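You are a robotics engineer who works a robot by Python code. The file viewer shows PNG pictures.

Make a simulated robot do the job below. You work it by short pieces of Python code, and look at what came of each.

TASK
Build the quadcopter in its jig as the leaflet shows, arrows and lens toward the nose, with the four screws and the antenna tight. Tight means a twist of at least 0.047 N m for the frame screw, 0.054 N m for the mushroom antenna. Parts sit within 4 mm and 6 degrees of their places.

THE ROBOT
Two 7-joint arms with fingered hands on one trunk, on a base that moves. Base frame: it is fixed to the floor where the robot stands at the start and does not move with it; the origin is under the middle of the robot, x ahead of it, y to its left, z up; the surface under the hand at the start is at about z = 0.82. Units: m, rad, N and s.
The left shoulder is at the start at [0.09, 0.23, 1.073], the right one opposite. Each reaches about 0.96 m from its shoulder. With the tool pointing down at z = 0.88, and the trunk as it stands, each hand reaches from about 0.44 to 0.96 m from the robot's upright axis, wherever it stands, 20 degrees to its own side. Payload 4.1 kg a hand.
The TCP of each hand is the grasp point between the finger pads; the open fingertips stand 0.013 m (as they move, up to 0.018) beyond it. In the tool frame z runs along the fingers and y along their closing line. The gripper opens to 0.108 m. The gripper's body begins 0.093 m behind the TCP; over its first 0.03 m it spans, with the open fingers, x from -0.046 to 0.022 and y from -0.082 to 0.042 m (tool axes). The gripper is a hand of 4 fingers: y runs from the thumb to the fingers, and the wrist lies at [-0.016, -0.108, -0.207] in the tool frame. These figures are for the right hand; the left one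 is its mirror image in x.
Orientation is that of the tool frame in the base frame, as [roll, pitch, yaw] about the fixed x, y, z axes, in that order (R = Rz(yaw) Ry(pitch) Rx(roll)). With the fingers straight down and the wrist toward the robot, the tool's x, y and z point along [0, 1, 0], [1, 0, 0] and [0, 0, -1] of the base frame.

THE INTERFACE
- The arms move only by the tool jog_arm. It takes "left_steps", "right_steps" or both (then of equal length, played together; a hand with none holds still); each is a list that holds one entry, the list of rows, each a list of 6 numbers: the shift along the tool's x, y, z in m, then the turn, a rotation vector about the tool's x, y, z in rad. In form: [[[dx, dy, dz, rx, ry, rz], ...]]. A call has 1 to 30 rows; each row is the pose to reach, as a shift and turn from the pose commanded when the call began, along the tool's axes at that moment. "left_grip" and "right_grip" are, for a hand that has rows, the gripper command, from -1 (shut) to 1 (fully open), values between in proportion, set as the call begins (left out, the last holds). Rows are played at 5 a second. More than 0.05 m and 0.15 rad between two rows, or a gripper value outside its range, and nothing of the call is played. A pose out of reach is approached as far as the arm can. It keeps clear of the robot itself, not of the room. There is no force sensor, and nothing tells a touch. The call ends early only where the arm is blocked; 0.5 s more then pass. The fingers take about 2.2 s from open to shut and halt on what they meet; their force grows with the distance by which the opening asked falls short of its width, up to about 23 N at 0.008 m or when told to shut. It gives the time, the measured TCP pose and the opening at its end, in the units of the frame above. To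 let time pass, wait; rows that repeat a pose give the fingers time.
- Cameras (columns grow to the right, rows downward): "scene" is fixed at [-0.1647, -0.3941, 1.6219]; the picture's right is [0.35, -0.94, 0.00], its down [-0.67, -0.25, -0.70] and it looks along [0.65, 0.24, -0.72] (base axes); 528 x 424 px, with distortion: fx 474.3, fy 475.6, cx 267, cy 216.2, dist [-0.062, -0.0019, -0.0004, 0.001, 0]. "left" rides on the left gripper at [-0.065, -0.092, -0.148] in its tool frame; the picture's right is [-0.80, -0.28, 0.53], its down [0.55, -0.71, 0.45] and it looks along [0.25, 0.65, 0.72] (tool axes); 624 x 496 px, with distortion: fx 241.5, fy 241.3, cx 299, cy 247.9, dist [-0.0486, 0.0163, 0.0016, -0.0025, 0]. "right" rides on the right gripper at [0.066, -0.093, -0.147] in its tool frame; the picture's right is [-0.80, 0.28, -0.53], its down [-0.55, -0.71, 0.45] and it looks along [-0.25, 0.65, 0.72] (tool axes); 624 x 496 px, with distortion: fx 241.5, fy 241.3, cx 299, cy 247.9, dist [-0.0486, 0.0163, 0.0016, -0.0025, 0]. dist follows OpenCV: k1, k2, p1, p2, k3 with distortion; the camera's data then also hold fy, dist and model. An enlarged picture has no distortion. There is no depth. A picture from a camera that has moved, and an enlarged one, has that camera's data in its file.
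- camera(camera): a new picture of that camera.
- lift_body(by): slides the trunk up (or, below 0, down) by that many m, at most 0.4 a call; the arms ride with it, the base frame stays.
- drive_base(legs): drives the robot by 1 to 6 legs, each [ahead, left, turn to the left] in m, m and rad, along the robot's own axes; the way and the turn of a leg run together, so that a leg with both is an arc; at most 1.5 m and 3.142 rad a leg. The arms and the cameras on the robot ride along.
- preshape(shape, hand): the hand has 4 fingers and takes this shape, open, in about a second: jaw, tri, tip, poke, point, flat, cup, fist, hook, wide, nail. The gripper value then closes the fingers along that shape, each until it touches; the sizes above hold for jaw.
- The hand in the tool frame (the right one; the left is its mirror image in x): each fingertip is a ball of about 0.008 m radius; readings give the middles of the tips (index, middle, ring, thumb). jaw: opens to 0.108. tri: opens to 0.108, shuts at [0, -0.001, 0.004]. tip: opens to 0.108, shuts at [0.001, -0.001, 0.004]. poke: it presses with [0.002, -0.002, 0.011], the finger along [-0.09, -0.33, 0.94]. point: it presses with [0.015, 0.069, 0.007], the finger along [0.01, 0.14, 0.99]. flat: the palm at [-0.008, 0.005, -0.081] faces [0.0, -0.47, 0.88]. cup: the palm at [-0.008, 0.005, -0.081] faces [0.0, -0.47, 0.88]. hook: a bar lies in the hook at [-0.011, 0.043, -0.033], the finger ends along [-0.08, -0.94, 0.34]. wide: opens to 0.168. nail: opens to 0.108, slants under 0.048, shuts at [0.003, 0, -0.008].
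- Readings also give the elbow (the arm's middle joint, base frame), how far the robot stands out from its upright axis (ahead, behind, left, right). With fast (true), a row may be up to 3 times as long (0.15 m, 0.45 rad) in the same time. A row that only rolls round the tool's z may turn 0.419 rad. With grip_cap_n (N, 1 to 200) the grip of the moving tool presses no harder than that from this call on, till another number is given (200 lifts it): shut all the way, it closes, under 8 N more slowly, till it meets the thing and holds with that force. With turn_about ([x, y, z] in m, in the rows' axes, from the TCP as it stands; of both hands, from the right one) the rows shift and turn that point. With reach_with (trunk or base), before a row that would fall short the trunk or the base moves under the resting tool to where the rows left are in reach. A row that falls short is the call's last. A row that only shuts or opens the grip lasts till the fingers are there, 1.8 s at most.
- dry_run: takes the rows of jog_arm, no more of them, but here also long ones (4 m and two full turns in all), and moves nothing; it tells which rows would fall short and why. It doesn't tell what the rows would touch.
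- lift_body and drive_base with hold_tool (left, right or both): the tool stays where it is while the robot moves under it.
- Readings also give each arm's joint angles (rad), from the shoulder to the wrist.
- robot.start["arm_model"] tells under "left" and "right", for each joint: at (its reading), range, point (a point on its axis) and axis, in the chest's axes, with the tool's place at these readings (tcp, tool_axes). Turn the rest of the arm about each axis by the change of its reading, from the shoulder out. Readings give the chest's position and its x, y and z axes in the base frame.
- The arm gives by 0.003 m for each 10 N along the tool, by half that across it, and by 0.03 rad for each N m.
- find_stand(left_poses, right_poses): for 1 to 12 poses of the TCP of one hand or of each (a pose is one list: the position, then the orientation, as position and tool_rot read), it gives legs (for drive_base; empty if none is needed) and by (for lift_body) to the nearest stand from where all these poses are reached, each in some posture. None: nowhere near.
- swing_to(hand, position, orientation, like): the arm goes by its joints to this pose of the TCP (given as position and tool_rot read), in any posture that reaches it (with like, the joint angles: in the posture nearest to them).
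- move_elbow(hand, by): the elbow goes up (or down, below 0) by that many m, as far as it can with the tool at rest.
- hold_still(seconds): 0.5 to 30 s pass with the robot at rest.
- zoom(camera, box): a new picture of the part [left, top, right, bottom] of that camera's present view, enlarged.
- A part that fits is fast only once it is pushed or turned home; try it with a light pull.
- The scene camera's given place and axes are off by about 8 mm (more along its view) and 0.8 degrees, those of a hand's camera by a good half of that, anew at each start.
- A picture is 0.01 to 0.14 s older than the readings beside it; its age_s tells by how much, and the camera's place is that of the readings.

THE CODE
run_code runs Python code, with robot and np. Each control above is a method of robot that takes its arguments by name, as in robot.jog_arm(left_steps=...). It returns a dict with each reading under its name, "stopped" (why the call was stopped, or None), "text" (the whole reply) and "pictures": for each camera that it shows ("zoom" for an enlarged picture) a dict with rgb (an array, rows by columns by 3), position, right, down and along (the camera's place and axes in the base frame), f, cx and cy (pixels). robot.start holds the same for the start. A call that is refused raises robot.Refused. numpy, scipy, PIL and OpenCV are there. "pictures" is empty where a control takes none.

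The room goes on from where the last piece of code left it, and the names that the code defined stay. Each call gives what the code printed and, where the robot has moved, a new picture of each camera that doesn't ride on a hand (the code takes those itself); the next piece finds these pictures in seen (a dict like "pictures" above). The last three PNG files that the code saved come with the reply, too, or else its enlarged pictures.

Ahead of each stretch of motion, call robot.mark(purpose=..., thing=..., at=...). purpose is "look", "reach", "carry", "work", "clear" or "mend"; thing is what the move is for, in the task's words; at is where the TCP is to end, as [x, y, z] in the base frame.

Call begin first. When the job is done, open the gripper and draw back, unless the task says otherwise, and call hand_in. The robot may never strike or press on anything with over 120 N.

Request:
begin()

```text
The code runs in /workdir/runs/start0.
t: 0.0
left_position: [0.5615, -0.0037, 1.1615]
left_tool_rot: [-3.14, -0.001, 1.572]
left_width: 0.1077
left_shape: jaw
left_fingertips: [[-0.0087, 0.0609, 0.0034], [0.0097, 0.0628, 0.0034], [0.0276, 0.0624, -0.0001], [0.0072, -0.0611, 0.0022]]
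left_joint angles: [1.99, 0.775, -1.054, 1.524, -1.689, 1.752, -1.976]
left_elbow: [0.4058, 0.3285, 1.2659]
right_position: [0.4404, -0.5109, 1.1249]
right_tool_rot: [-3.138, -0.001, 1.57]
right_width: 0.1079
right_shape: jaw
right_fingertips: [[0.0095, 0.0617, 0.0038], [-0.0096, 0.0618, 0.0036], [-0.0281, 0.0617, -0.0001], [-0.0068, -0.0619, 0.0019]]
right_joint angles: [0.12, 1.634, 0.738, 2.065, 1.7, -1.735, 0.569]
right_elbow: [0.1049, -0.6171, 1.0931]
trunk travel left (down, up): [-0.55, 0.39]
robot x, y, heading: [-0.0026, -0.0031, -0.004]
stands out: [0.644, 0.289, 0.399, 0.692]
chest position: [0.003, -0.0022, 1.0438]
chest axes: [[1.0, 0.0, -0.0032], [0.0, 1.0, 0.0019], [0.0032, -0.0019, 1.0]]
at 0 s; pictures: scene
```

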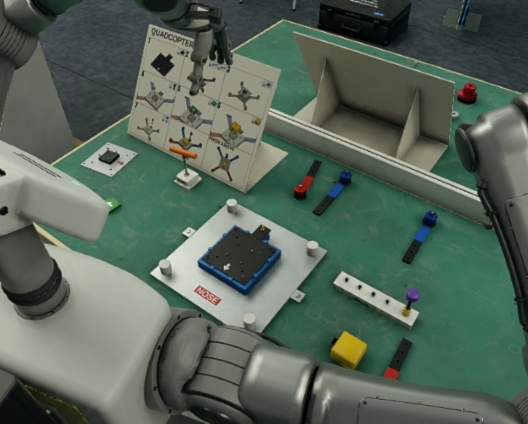

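```python
from PIL import Image
import cv2, json
print(robot.start.keys())
print(robot.start['arm_model'])
def save(p,name,scale=1):
    im=Image.fromarray(p['rgb'])
    if scale!=1: im=im.resize((int(im.width*scale),int(im.height*scale)),Image.LANCZOS)
    im.save(name)
r=robot.zoom(camera='scene',box=[120,15,290,195]); 
print(r.keys(), r['pictures'].keys()); p=r['pictures']['zoom']; print({k:(v if k!='rgb' else v.shape) for k,v in p.items()})
save(p,'leaf.png',2)
r=robot.camera(camera='left'); save(r['pictures']['left'],'l.png',1.5); print({k:(v if k!='rgb' else v.shape) for k,v in r['pictures']['left'].items()})
r=robot.camera(camera='right'); save(r['pictures']['right'],'r.png',1.5)
```

```text
dict_keys(['stopped', 'text', 't', 'left_position', 'left_tool_rot', 'left_width', 'left_shape', 'left_fingertips', 'left_joint angles', 'left_elbow', 'right_position', 'right_tool_rot', 'right_width', 'right_shape', 'right_fingertips', 'right_joint angles', 'right_elbow', 'trunk travel left (down, up)', 'robot x, y, heading', 'stands out', 'chest position', 'chest axes', 'pictures', 'arm_model'])
{'left': {'at': [1.98915, 0.77405, -1.054, 1.52367, -1.68948, 1.75283, -1.97589], 'range': [[-1.15192, 2.96706], [-0.40143, 2.56563], [-2.56563, 2.56563], [0.03491, 2.51327], [-2.86234, 2.86234], [-2.00713, 2.00713], [-3.00197, 3.00197]], 'point': [[0.0667, 0.1676, 0.0002], [0.0865, 0.2322, 0.0294], [0.1797, 0.2701, 0.0848], [0.4022, 0.3296, 0.2253], [0.4485, 0.246, 0.2803], [0.4455, 0.0176, 0.3296], [0.4789, 0.0175, 0.2859]], 'axis': [[0.0009, -0.9559, -0.2937], [-0.4091, -0.2684, 0.8721], [-0.8114, -0.3302, -0.4822], [0.5619, -0.2138, -0.7991], [-0.1988, 0.9028, -0.3813], [0.7308, 0.3958, 0.5561], [-0.6062, 0.002, 0.7953]], 'slides': [False, False, False, False, False, False, False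], 'tcp': [0.5549, 0.0008, 0.1233], 'tool_axes': [[-0.0003, 1.0, -0.0027], [1.0, 0.0003, 0.0055], [0.0055, -0.0027, -1.0]]}, 'right': {'at': [0.1199, 1.63398, 0.73915, 2.0649, 1.69978, -1.73538, 0.5695], 'range': [[-1.15192, 2.96706], [-0.40143, 2.56563], [-2.56563, 2.56563], [0.03491, 2.51327], [-2.86234, 2.86234], [-2.00713, 2.00713], [-3.00197, 3.00197]], 'point': [[0.0667, -0.1637, 0.0008], [0.0693, -0.2373, 0.0011], [0.0725, -0.3518, 0.0088], [0.1005, -0.617, 0.0504], [0.1704, -0.5873, 0.1304], [0.3245, -0.5224, 0.2937], [0.3578, -0.5225, 0.25]], 'axis': [[-0.0009, -0.9548, 0.2973], [-0.9925, -0.0355, -0.1173], [0.0278, -0.9974, 0.0667], [-0.7568, 0.0226, 0.6533], [0.5617, 0.5335, 0.6323], [0.4288, -0.8414, 0.329], [0.606, -0.0022, -0.7955]], 'slides': [False, False, False, False, False, False, False], 'tcp': [0.4338, -0.5067, 0.0873], 'tool_axes': [[0.0001, 1.0, -0.0027], [1.0, -0.0001, 0.0052], [0.0052, -0.0027, -1.0]]}}
dict_keys(['stopped', 'text', '2.32 times; it has an f, cx and cy of its own', 'pictures']) dict_keys(['zoom'])
{'position': array([-0.1647, -0.3941,  1.6219]), 'right': array([ 0.3499, -0.9368,  0.    ]), 'down': array([-0.6723, -0.2511, -0.6964]), 'along': array([ 0.6524,  0.2437, -0.7176]), 'f': 1100.9, 'cx': 411.0, 'cy': 474.1, 'age_s': 0.103, 'rgb': (425, 528, 3)}
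{'position': array([ 0.4709, -0.0691,  1.3103]), 'right': array([-0.282 , -0.7978, -0.5328]), 'down': array([-0.707 ,  0.5482, -0.4467]), 'along': array([ 0.6485,  0.2508, -0.7187]), 'f': 241.5, 'cx': 299.0, 'cy': 247.9, 'fy': 241.3, 'dist': array([-0.0486,  0.0163,  0.0016, -0.0025,  0.    ]), 'model': 'radial', 'age_s': 0.034, 'rgb': (496, 624, 3)}
at 0 s; pictures: leaf.png, l.png, r.png
```

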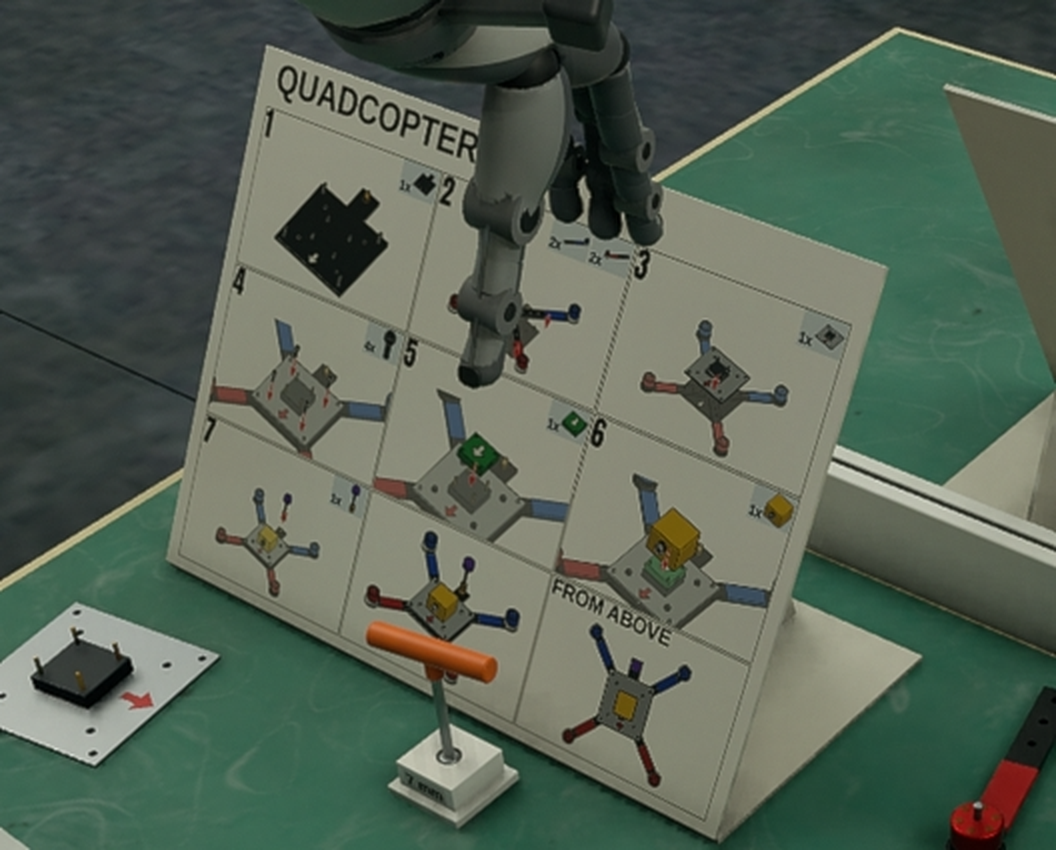

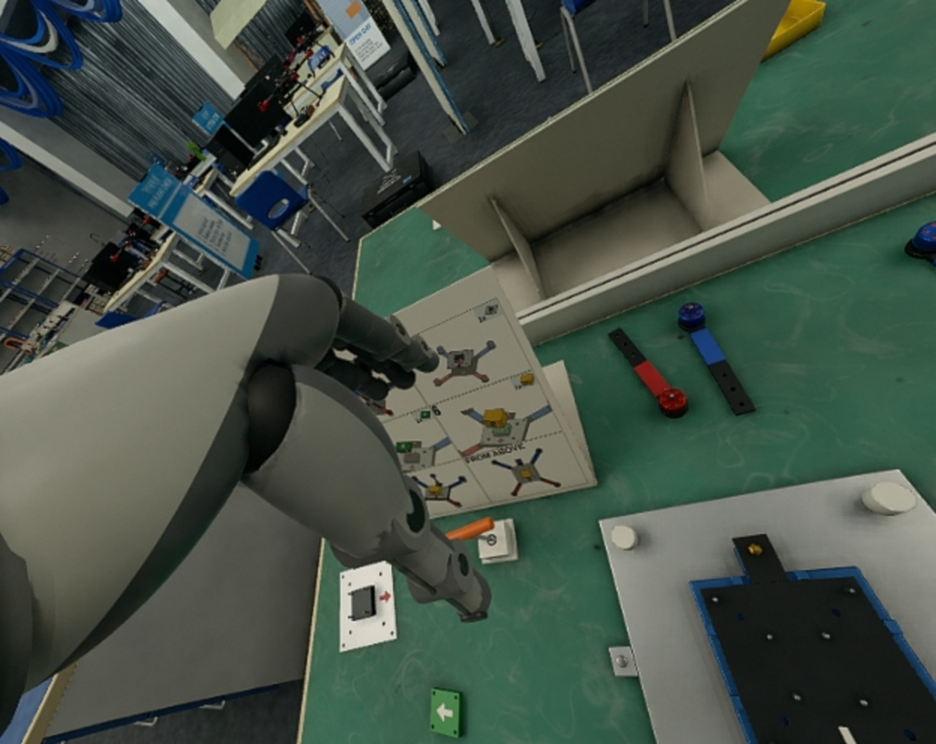

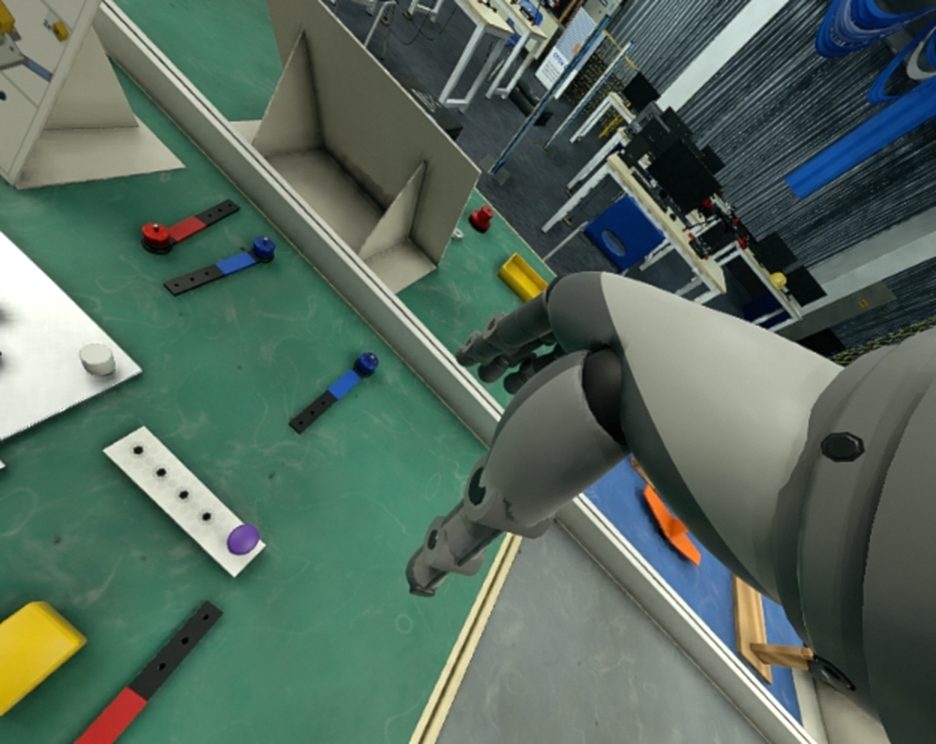

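```python
def zoom(cam,box,name=None,scale=2):
    p=robot.zoom(camera=cam,box=[int(b) for b in box])['pictures']['zoom']
    if name: save(p,name,scale)
    return p
p=zoom('scene',[135,30,223,100],'a.png')
p=zoom('scene',[125,75,213,145],'b.png')
p=zoom('scene',[195,65,283,135],'c.png')
```

```text
at 0 s; pictures: a.png, b.png, c.png
```

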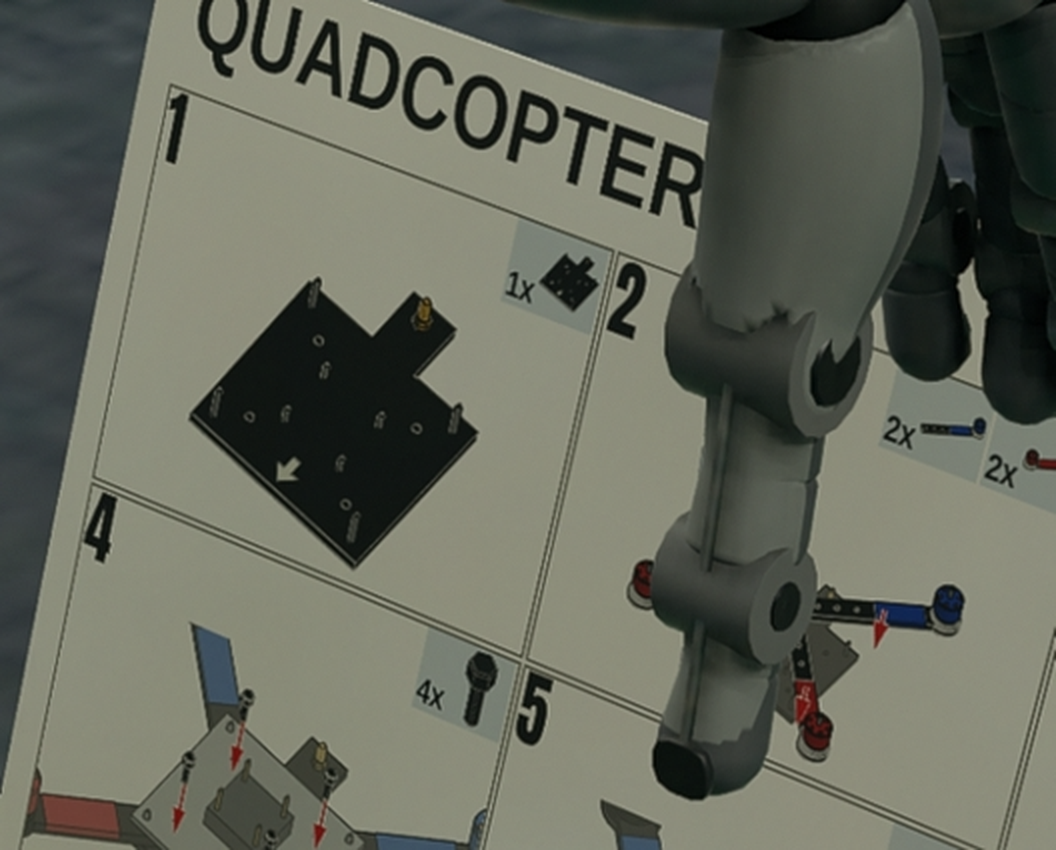

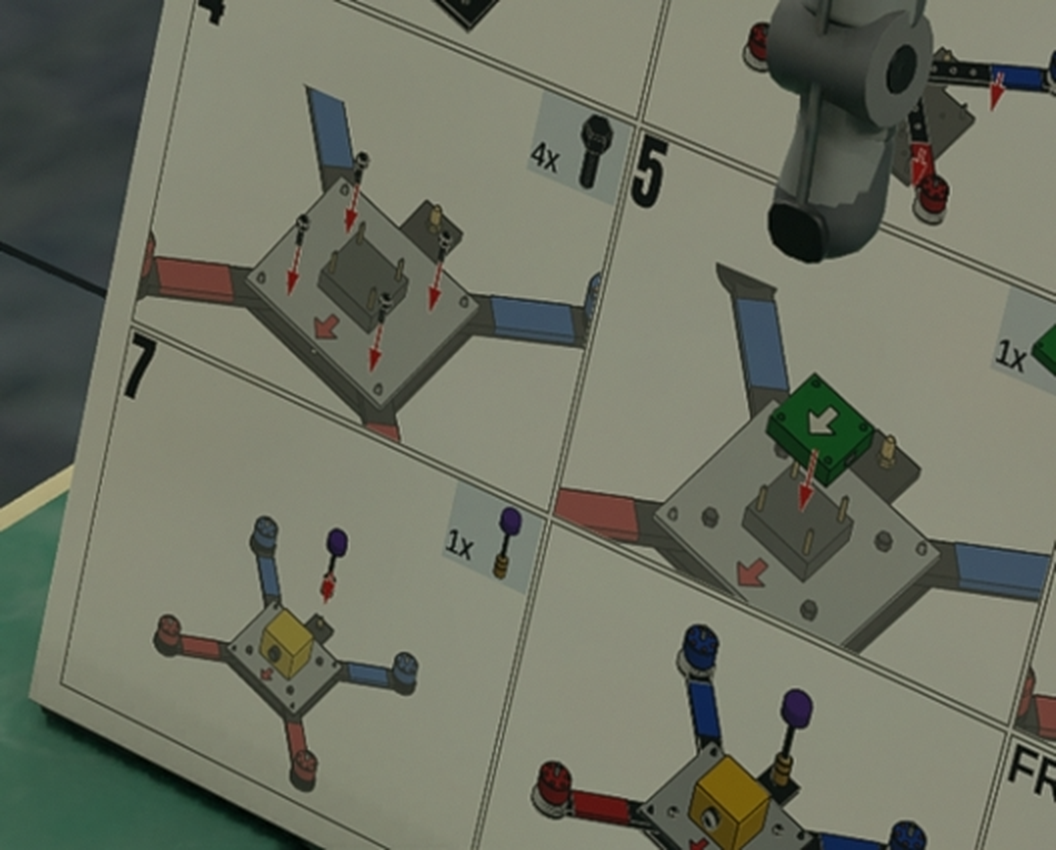

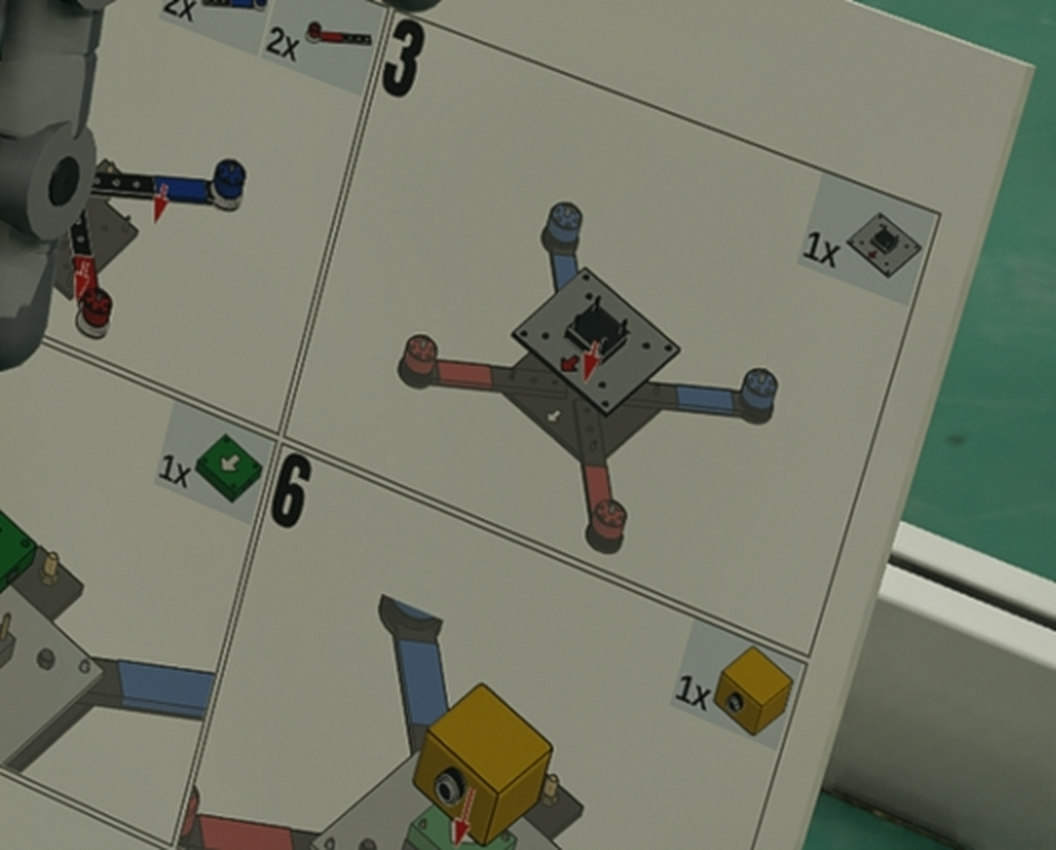

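```python
p=zoom('scene',[165,115,253,190],'a.png')
p=zoom('scene',[190,215,290,300],'b.png')
p=zoom('left',[255,190,400,350],'c.png')
```

```text
at 0 s; pictures: a.png, b.png, c.png
```

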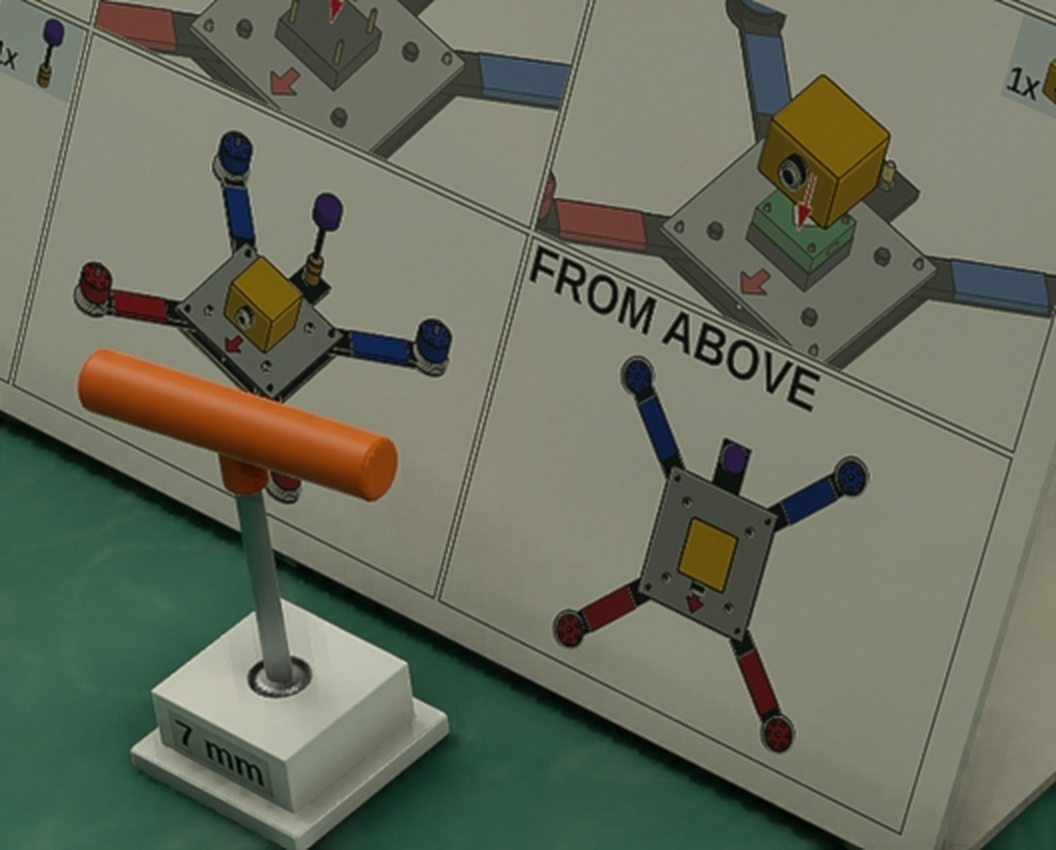

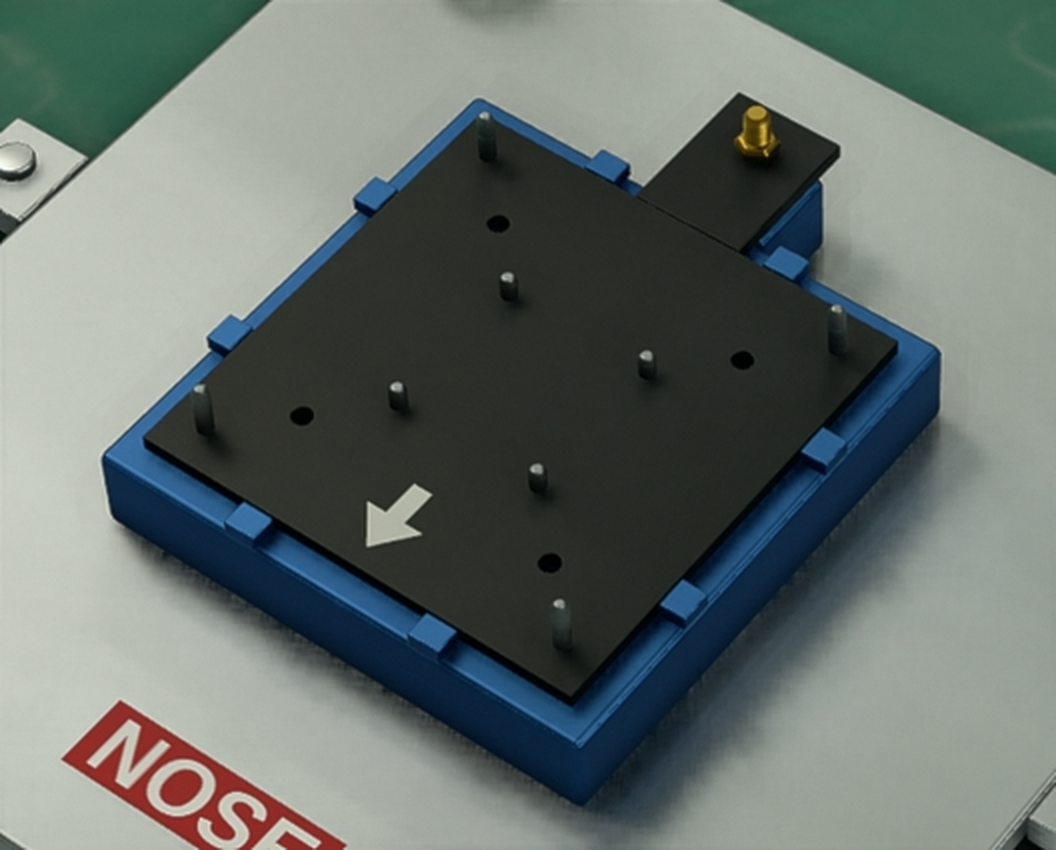

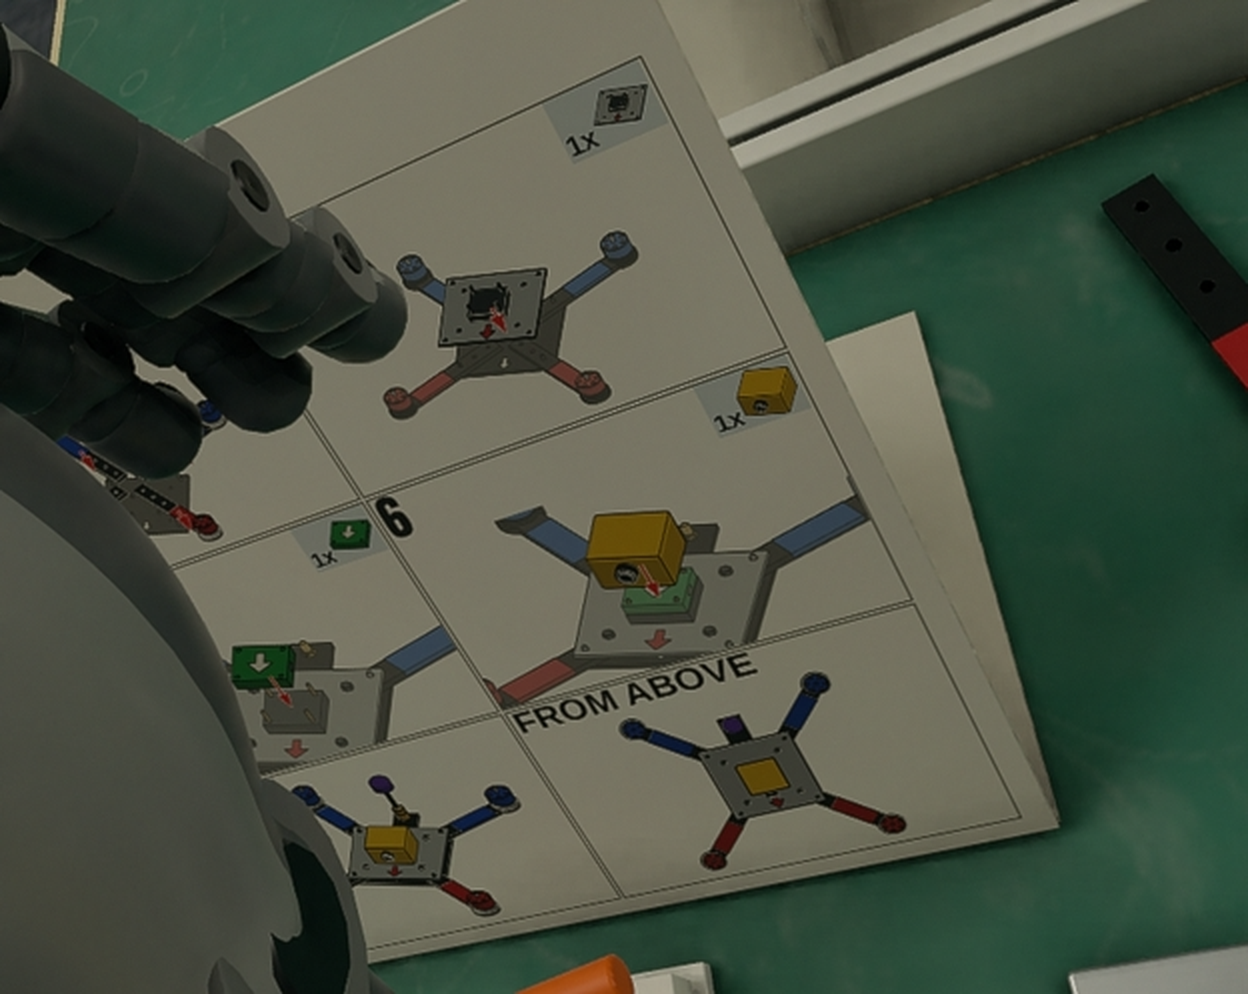

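```python
p=zoom('scene',[280,150,368,220],'a.png')
p=zoom('scene',[328,265,428,335],'b.png')
p=zoom('scene',[322,320,422,390],'c.png')
```

```text
at 0 s; pictures: a.png, b.png, c.png
```

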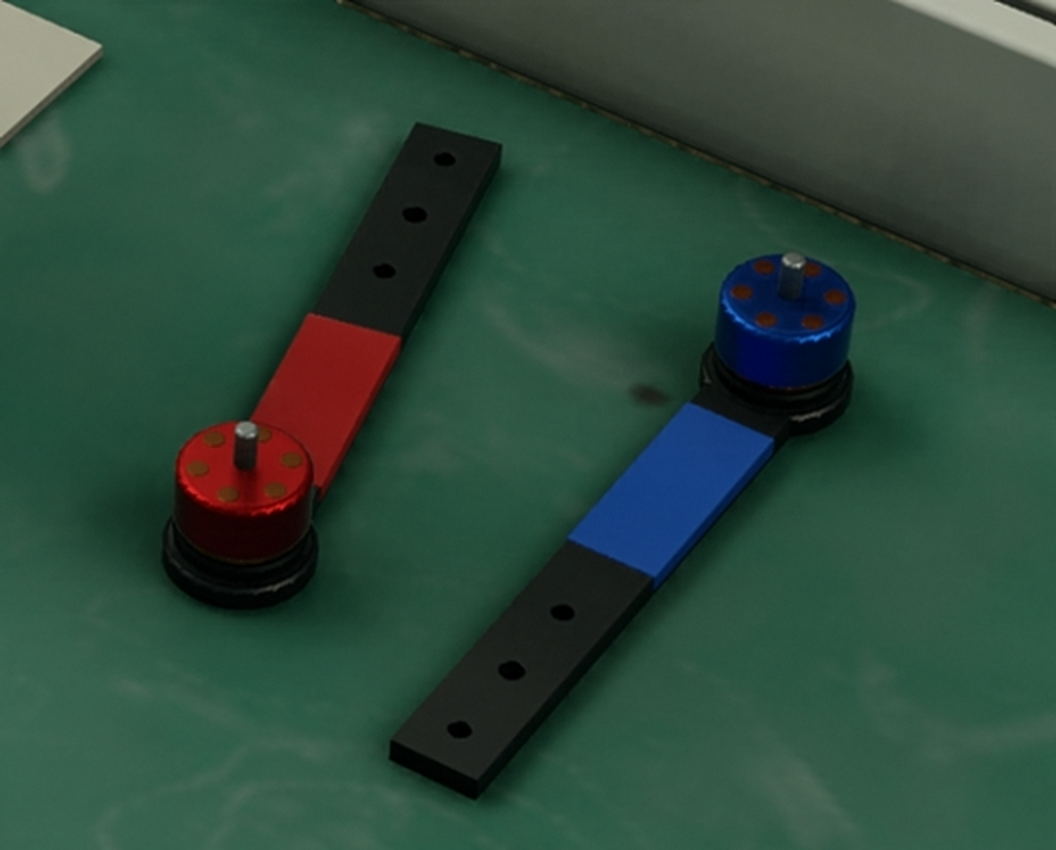

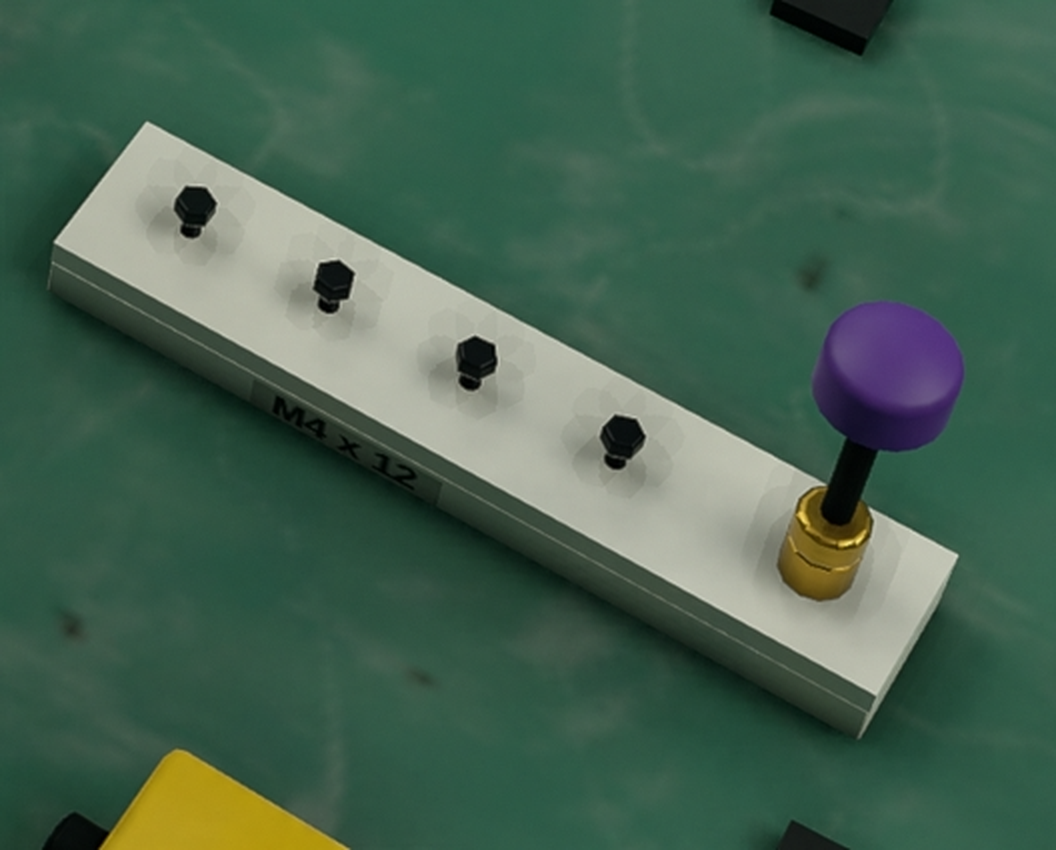

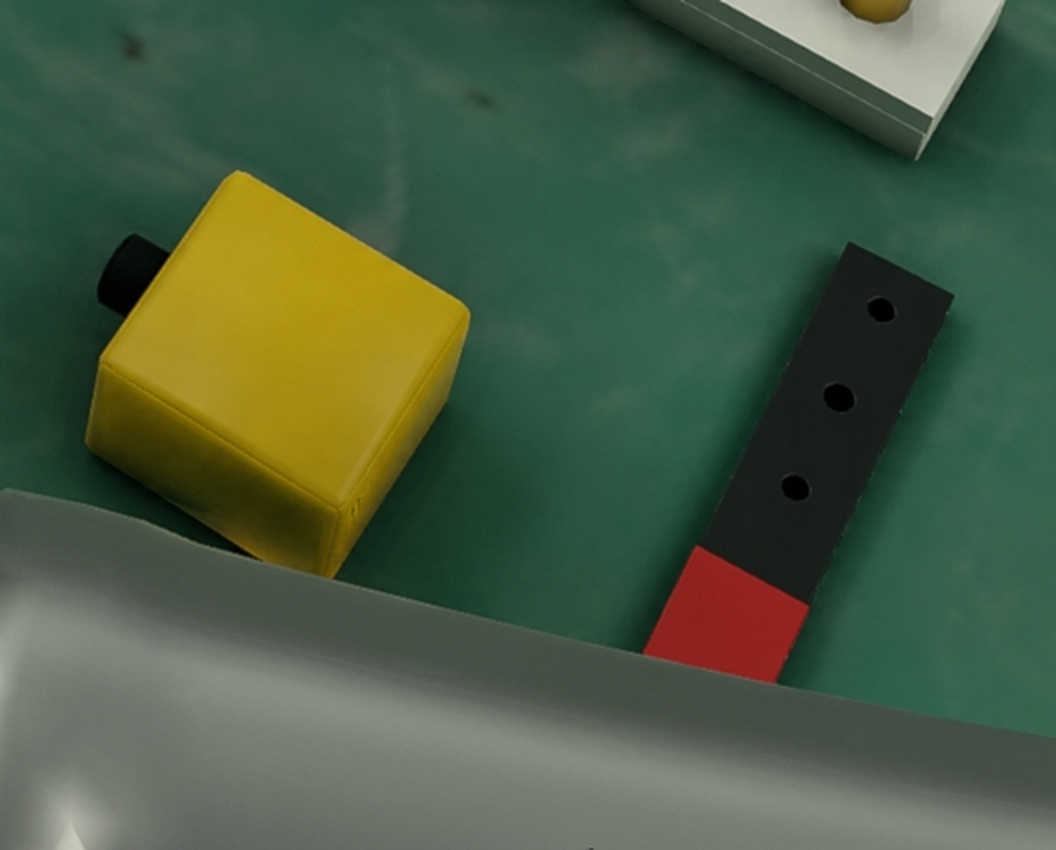

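```python
p=zoom('scene',[70,135,160,220],'a.png')
p=zoom('scene',[140,190,340,345],'b.png')
p=zoom('left',[215,335,355,495],'c.png')
```

```text
at 0 s; pictures: a.png, b.png, c.png
```

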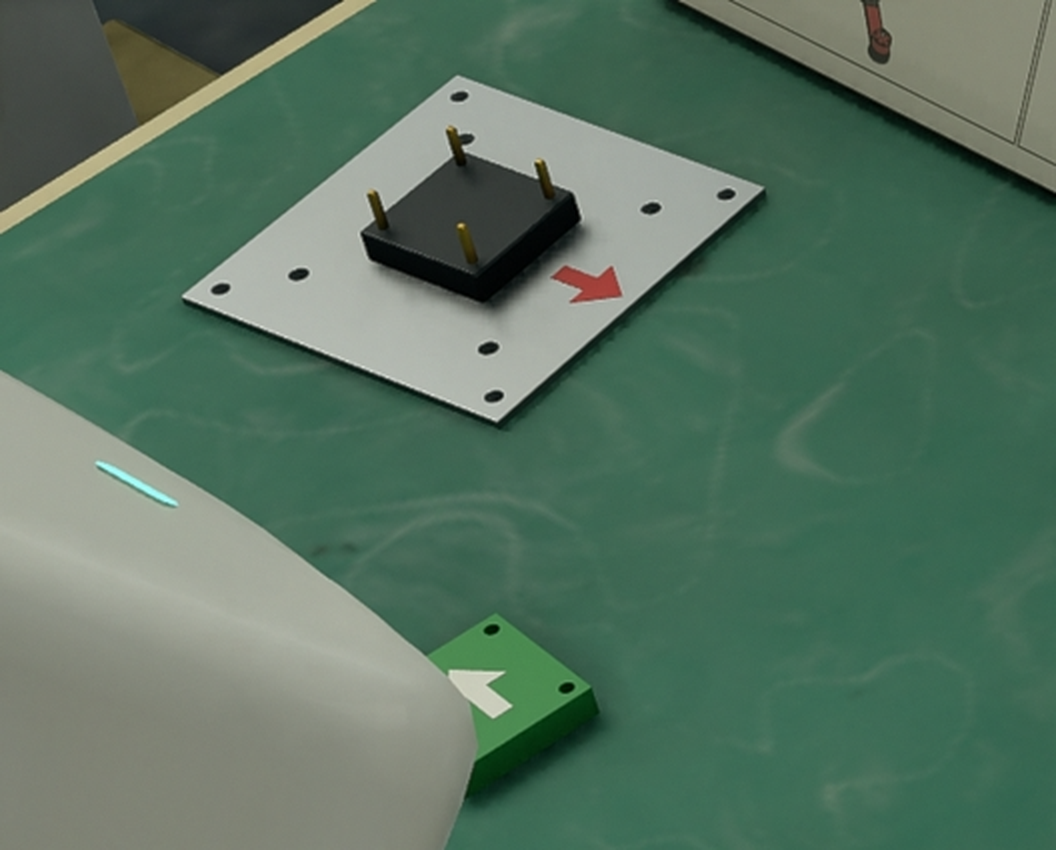

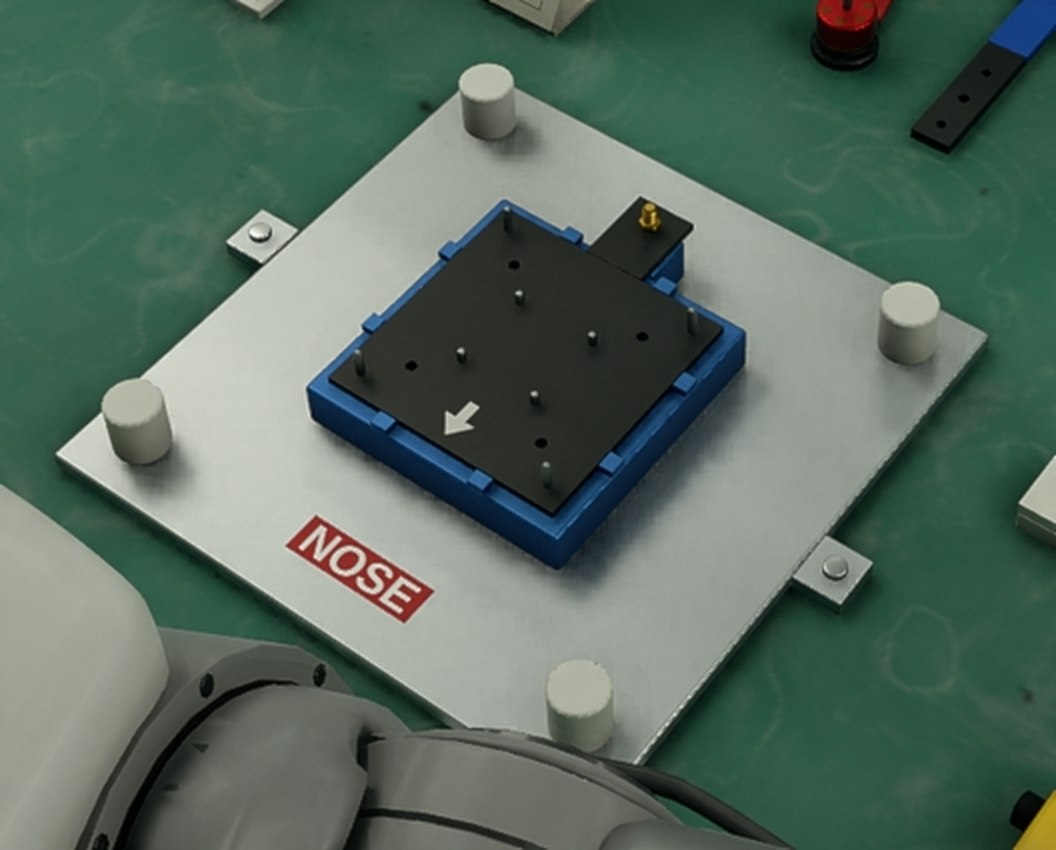

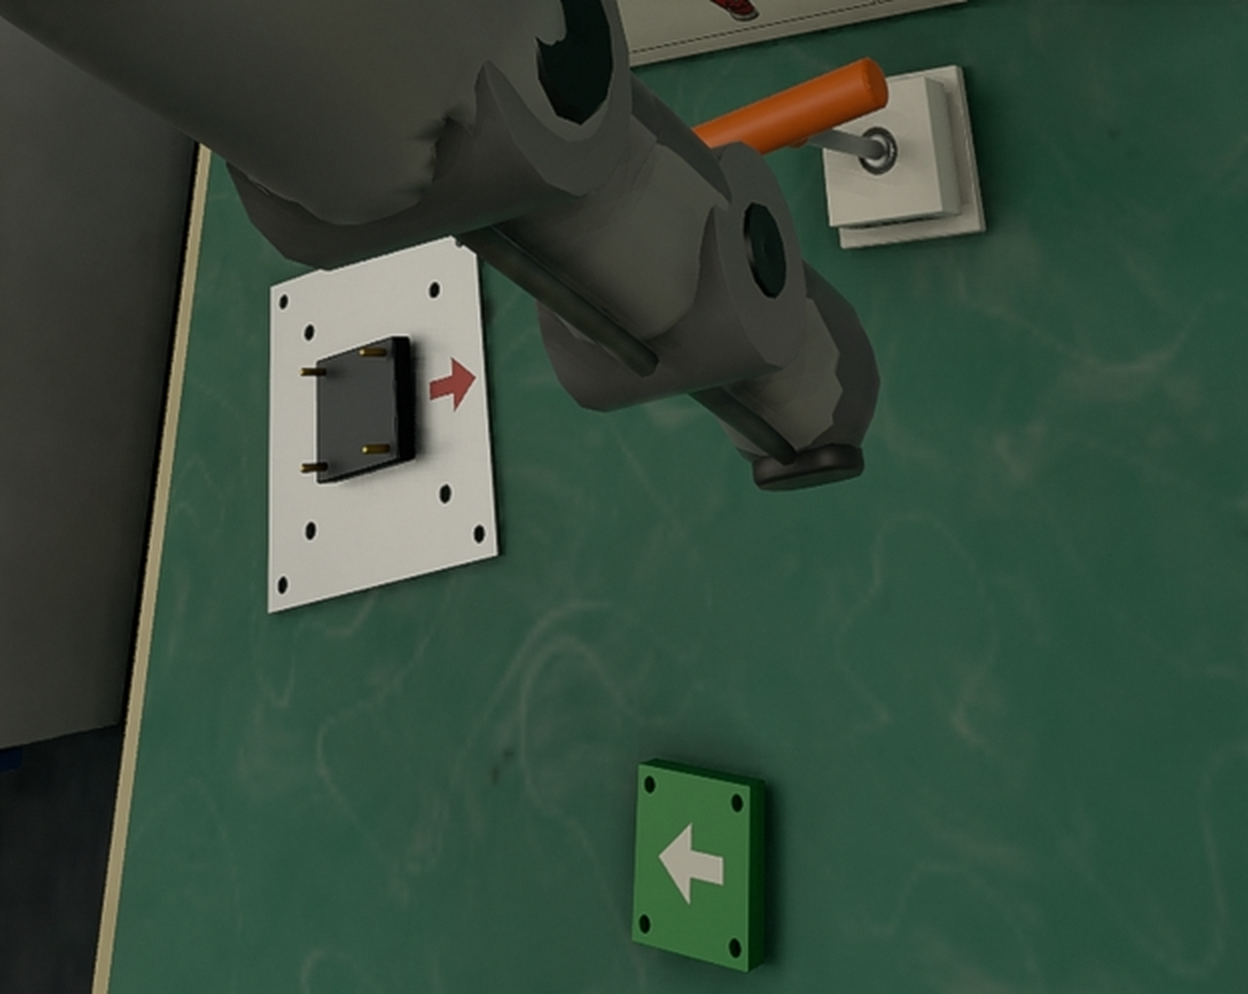

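```python
import time
from scipy.spatial.transform import Rotation as Rot
from scipy.optimize import least_squares
np.set_printoptions(precision=4,suppress=True,linewidth=150)
ERR={'scene':np.zeros(6),'left':np.zeros(6),'right':np.zeros(6)}
def nomR(p):
    R=np.array([p['right'],p['down'],p['along']],float).T
    U,S,Vt=np.linalg.svd(R); return U@Vt
def campose(p,err=None):
    e=ERR[p['cam']] if err is None else err
    R=nomR(p); return np.array(p['position'])+R@e[:3], R@Rot.from_rotvec(e[3:]).as_matrix()
def proj(p,X,err=None):
    c,R=campose(p,err); x=(np.atleast_2d(X)-c)@R; n=x[:,:2]/x[:,2:]
    if 'dist' in p:
        k1,k2,p1,p2,k3=p['dist']; r2=(n**2).sum(1); a,b=n[:,0],n[:,1]; rad=1+k1*r2+k2*r2**2+k3*r2**3
        n=np.c_[a*rad+2*p1*a*b+p2*(r2+2*a*a), b*rad+p1*(r2+2*b*b)+2*p2*a*b]
    o=np.c_[n[:,0]*p['f']+p['cx'], n[:,1]*p.get('fy',p['f'])+p['cy']]
    return o[0] if np.ndim(X)==1 else o
def ray(p,uv):
    c,R=campose(p)
    if 'dist' in p:
        K=np.array([[p['f'],0,p['cx']],[0,p.get('fy',p['f']),p['cy']],[0,0,1]])
        n=cv2.undistortPoints(np.array([[uv]],float),K,np.array(p['dist']))[0,0]
    else: n=np.array([(uv[0]-p['cx'])/p['f'],(uv[1]-p['cy'])/p['f']])
    d=R@np.r_[n,1]; return c,d/np.linalg.norm(d)
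def onz(p,uv,z):
    c,d=ray(p,uv); return c+d*(z-c[2])/d[2]
def tri(obs):
    A=np.zeros((3,3));b=np.zeros(3); rs=[ray(p,uv) for p,uv in obs]
    for c,d in rs: M=np.eye(3)-np.outer(d,d); A+=M;b+=M@c
    X=np.linalg.solve(A,b); return X,[float(np.linalg.norm(np.cross(X-c,d))) for c,d in rs]
RAW={}
def cam(c,name=None,scale=1.5):
    p=robot.camera(camera=c)['pictures'][c]; p['cam']=c; RAW[c]=p
    if name: save(p,name,scale)
    return p
def zoom(c,box,name=None,scale=2):
    p=robot.zoom(camera=c,box=[int(round(b)) for b in box])['pictures']['zoom']; p['cam']=c
    if name: save(p,name,scale)
    return p
def look(c,X,k=6,name=None,scale=2,fresh=False):
    if fresh: cam(c)
    p=RAW[c]; H,W=p['rgb'].shape[:2]; uv=proj(p,np.array(X,float)); w,h=W/k,H/k
    l=np.clip(uv[0]-w/2,0,W-w); t=np.clip(uv[1]-h/2,0,H-h)
    return zoom(c,[l,t,l+w,t+h],name,scale)
def h2(u,v,s=2): return np.array([(u+.5)/s-.5,(v+.5)/s-.5])
S0=cam('scene');L0=cam('left');R0=cam('right')
for n,uv in dict(plate=(239,259),redA_motor=(300,196),redA_tip=(317,161),blueA_motor=(346,180),blueA_tip=(317,213),blueB_motor=(429,222),blueB_tip=(407,262),redB_tip=(407,341),cam=(348,353),rack0=(346,286),ant=(406,313),top=(110,159),green=(112,206),tool=(187,181),leafL=(128,133),leafR=(246,193)).items():
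    print(n,onz(S0,uv,0.82))
print('L', onz(L0,(674/1.5,403/1.5),.83), 'R',onz(R0,(157/1.5,238/1.5),.83))
t=time.time(); p=look('right',[0.33,-0.34,0.82],3,'a.png'); print(time.time()-t)
p=look('left',onz(S0,(239,259),0.85),3,'b.png')
p=look('right',onz(S0,(375,300),0.83),4,'c.png')
```

```text
plate [ 0.4222 -0.11    0.82  ]
redA_motor [ 0.6573 -0.1736  0.82  ]
redA_tip [ 0.8018 -0.1749  0.82  ]
blueA_motor [ 0.7548 -0.2655  0.82  ]
blueA_tip [ 0.6157 -0.2292  0.82  ]
blueB_motor [ 0.6793 -0.484   0.82  ]
blueB_tip [ 0.5412 -0.454   0.82  ]
redB_tip [ 0.3495 -0.4846  0.82  ]
cam [ 0.2869 -0.3854  0.82  ]
rack0 [ 0.4335 -0.3449  0.82  ]
ant [ 0.411  -0.4727  0.82  ]
top [0.6167 0.3493 0.82  ]
green [0.4649 0.2423 0.82  ]
tool [0.6096 0.1125 0.82  ]
leafL [0.7351 0.3672 0.82  ]
leafR [ 0.6208 -0.0452  0.82  ]
L [ 0.6493 -0.1607  0.83  ] R [ 0.6566 -0.1673  0.83  ]
1.9359707832336426
at 0 s; pictures: a.png, b.png, c.png
```

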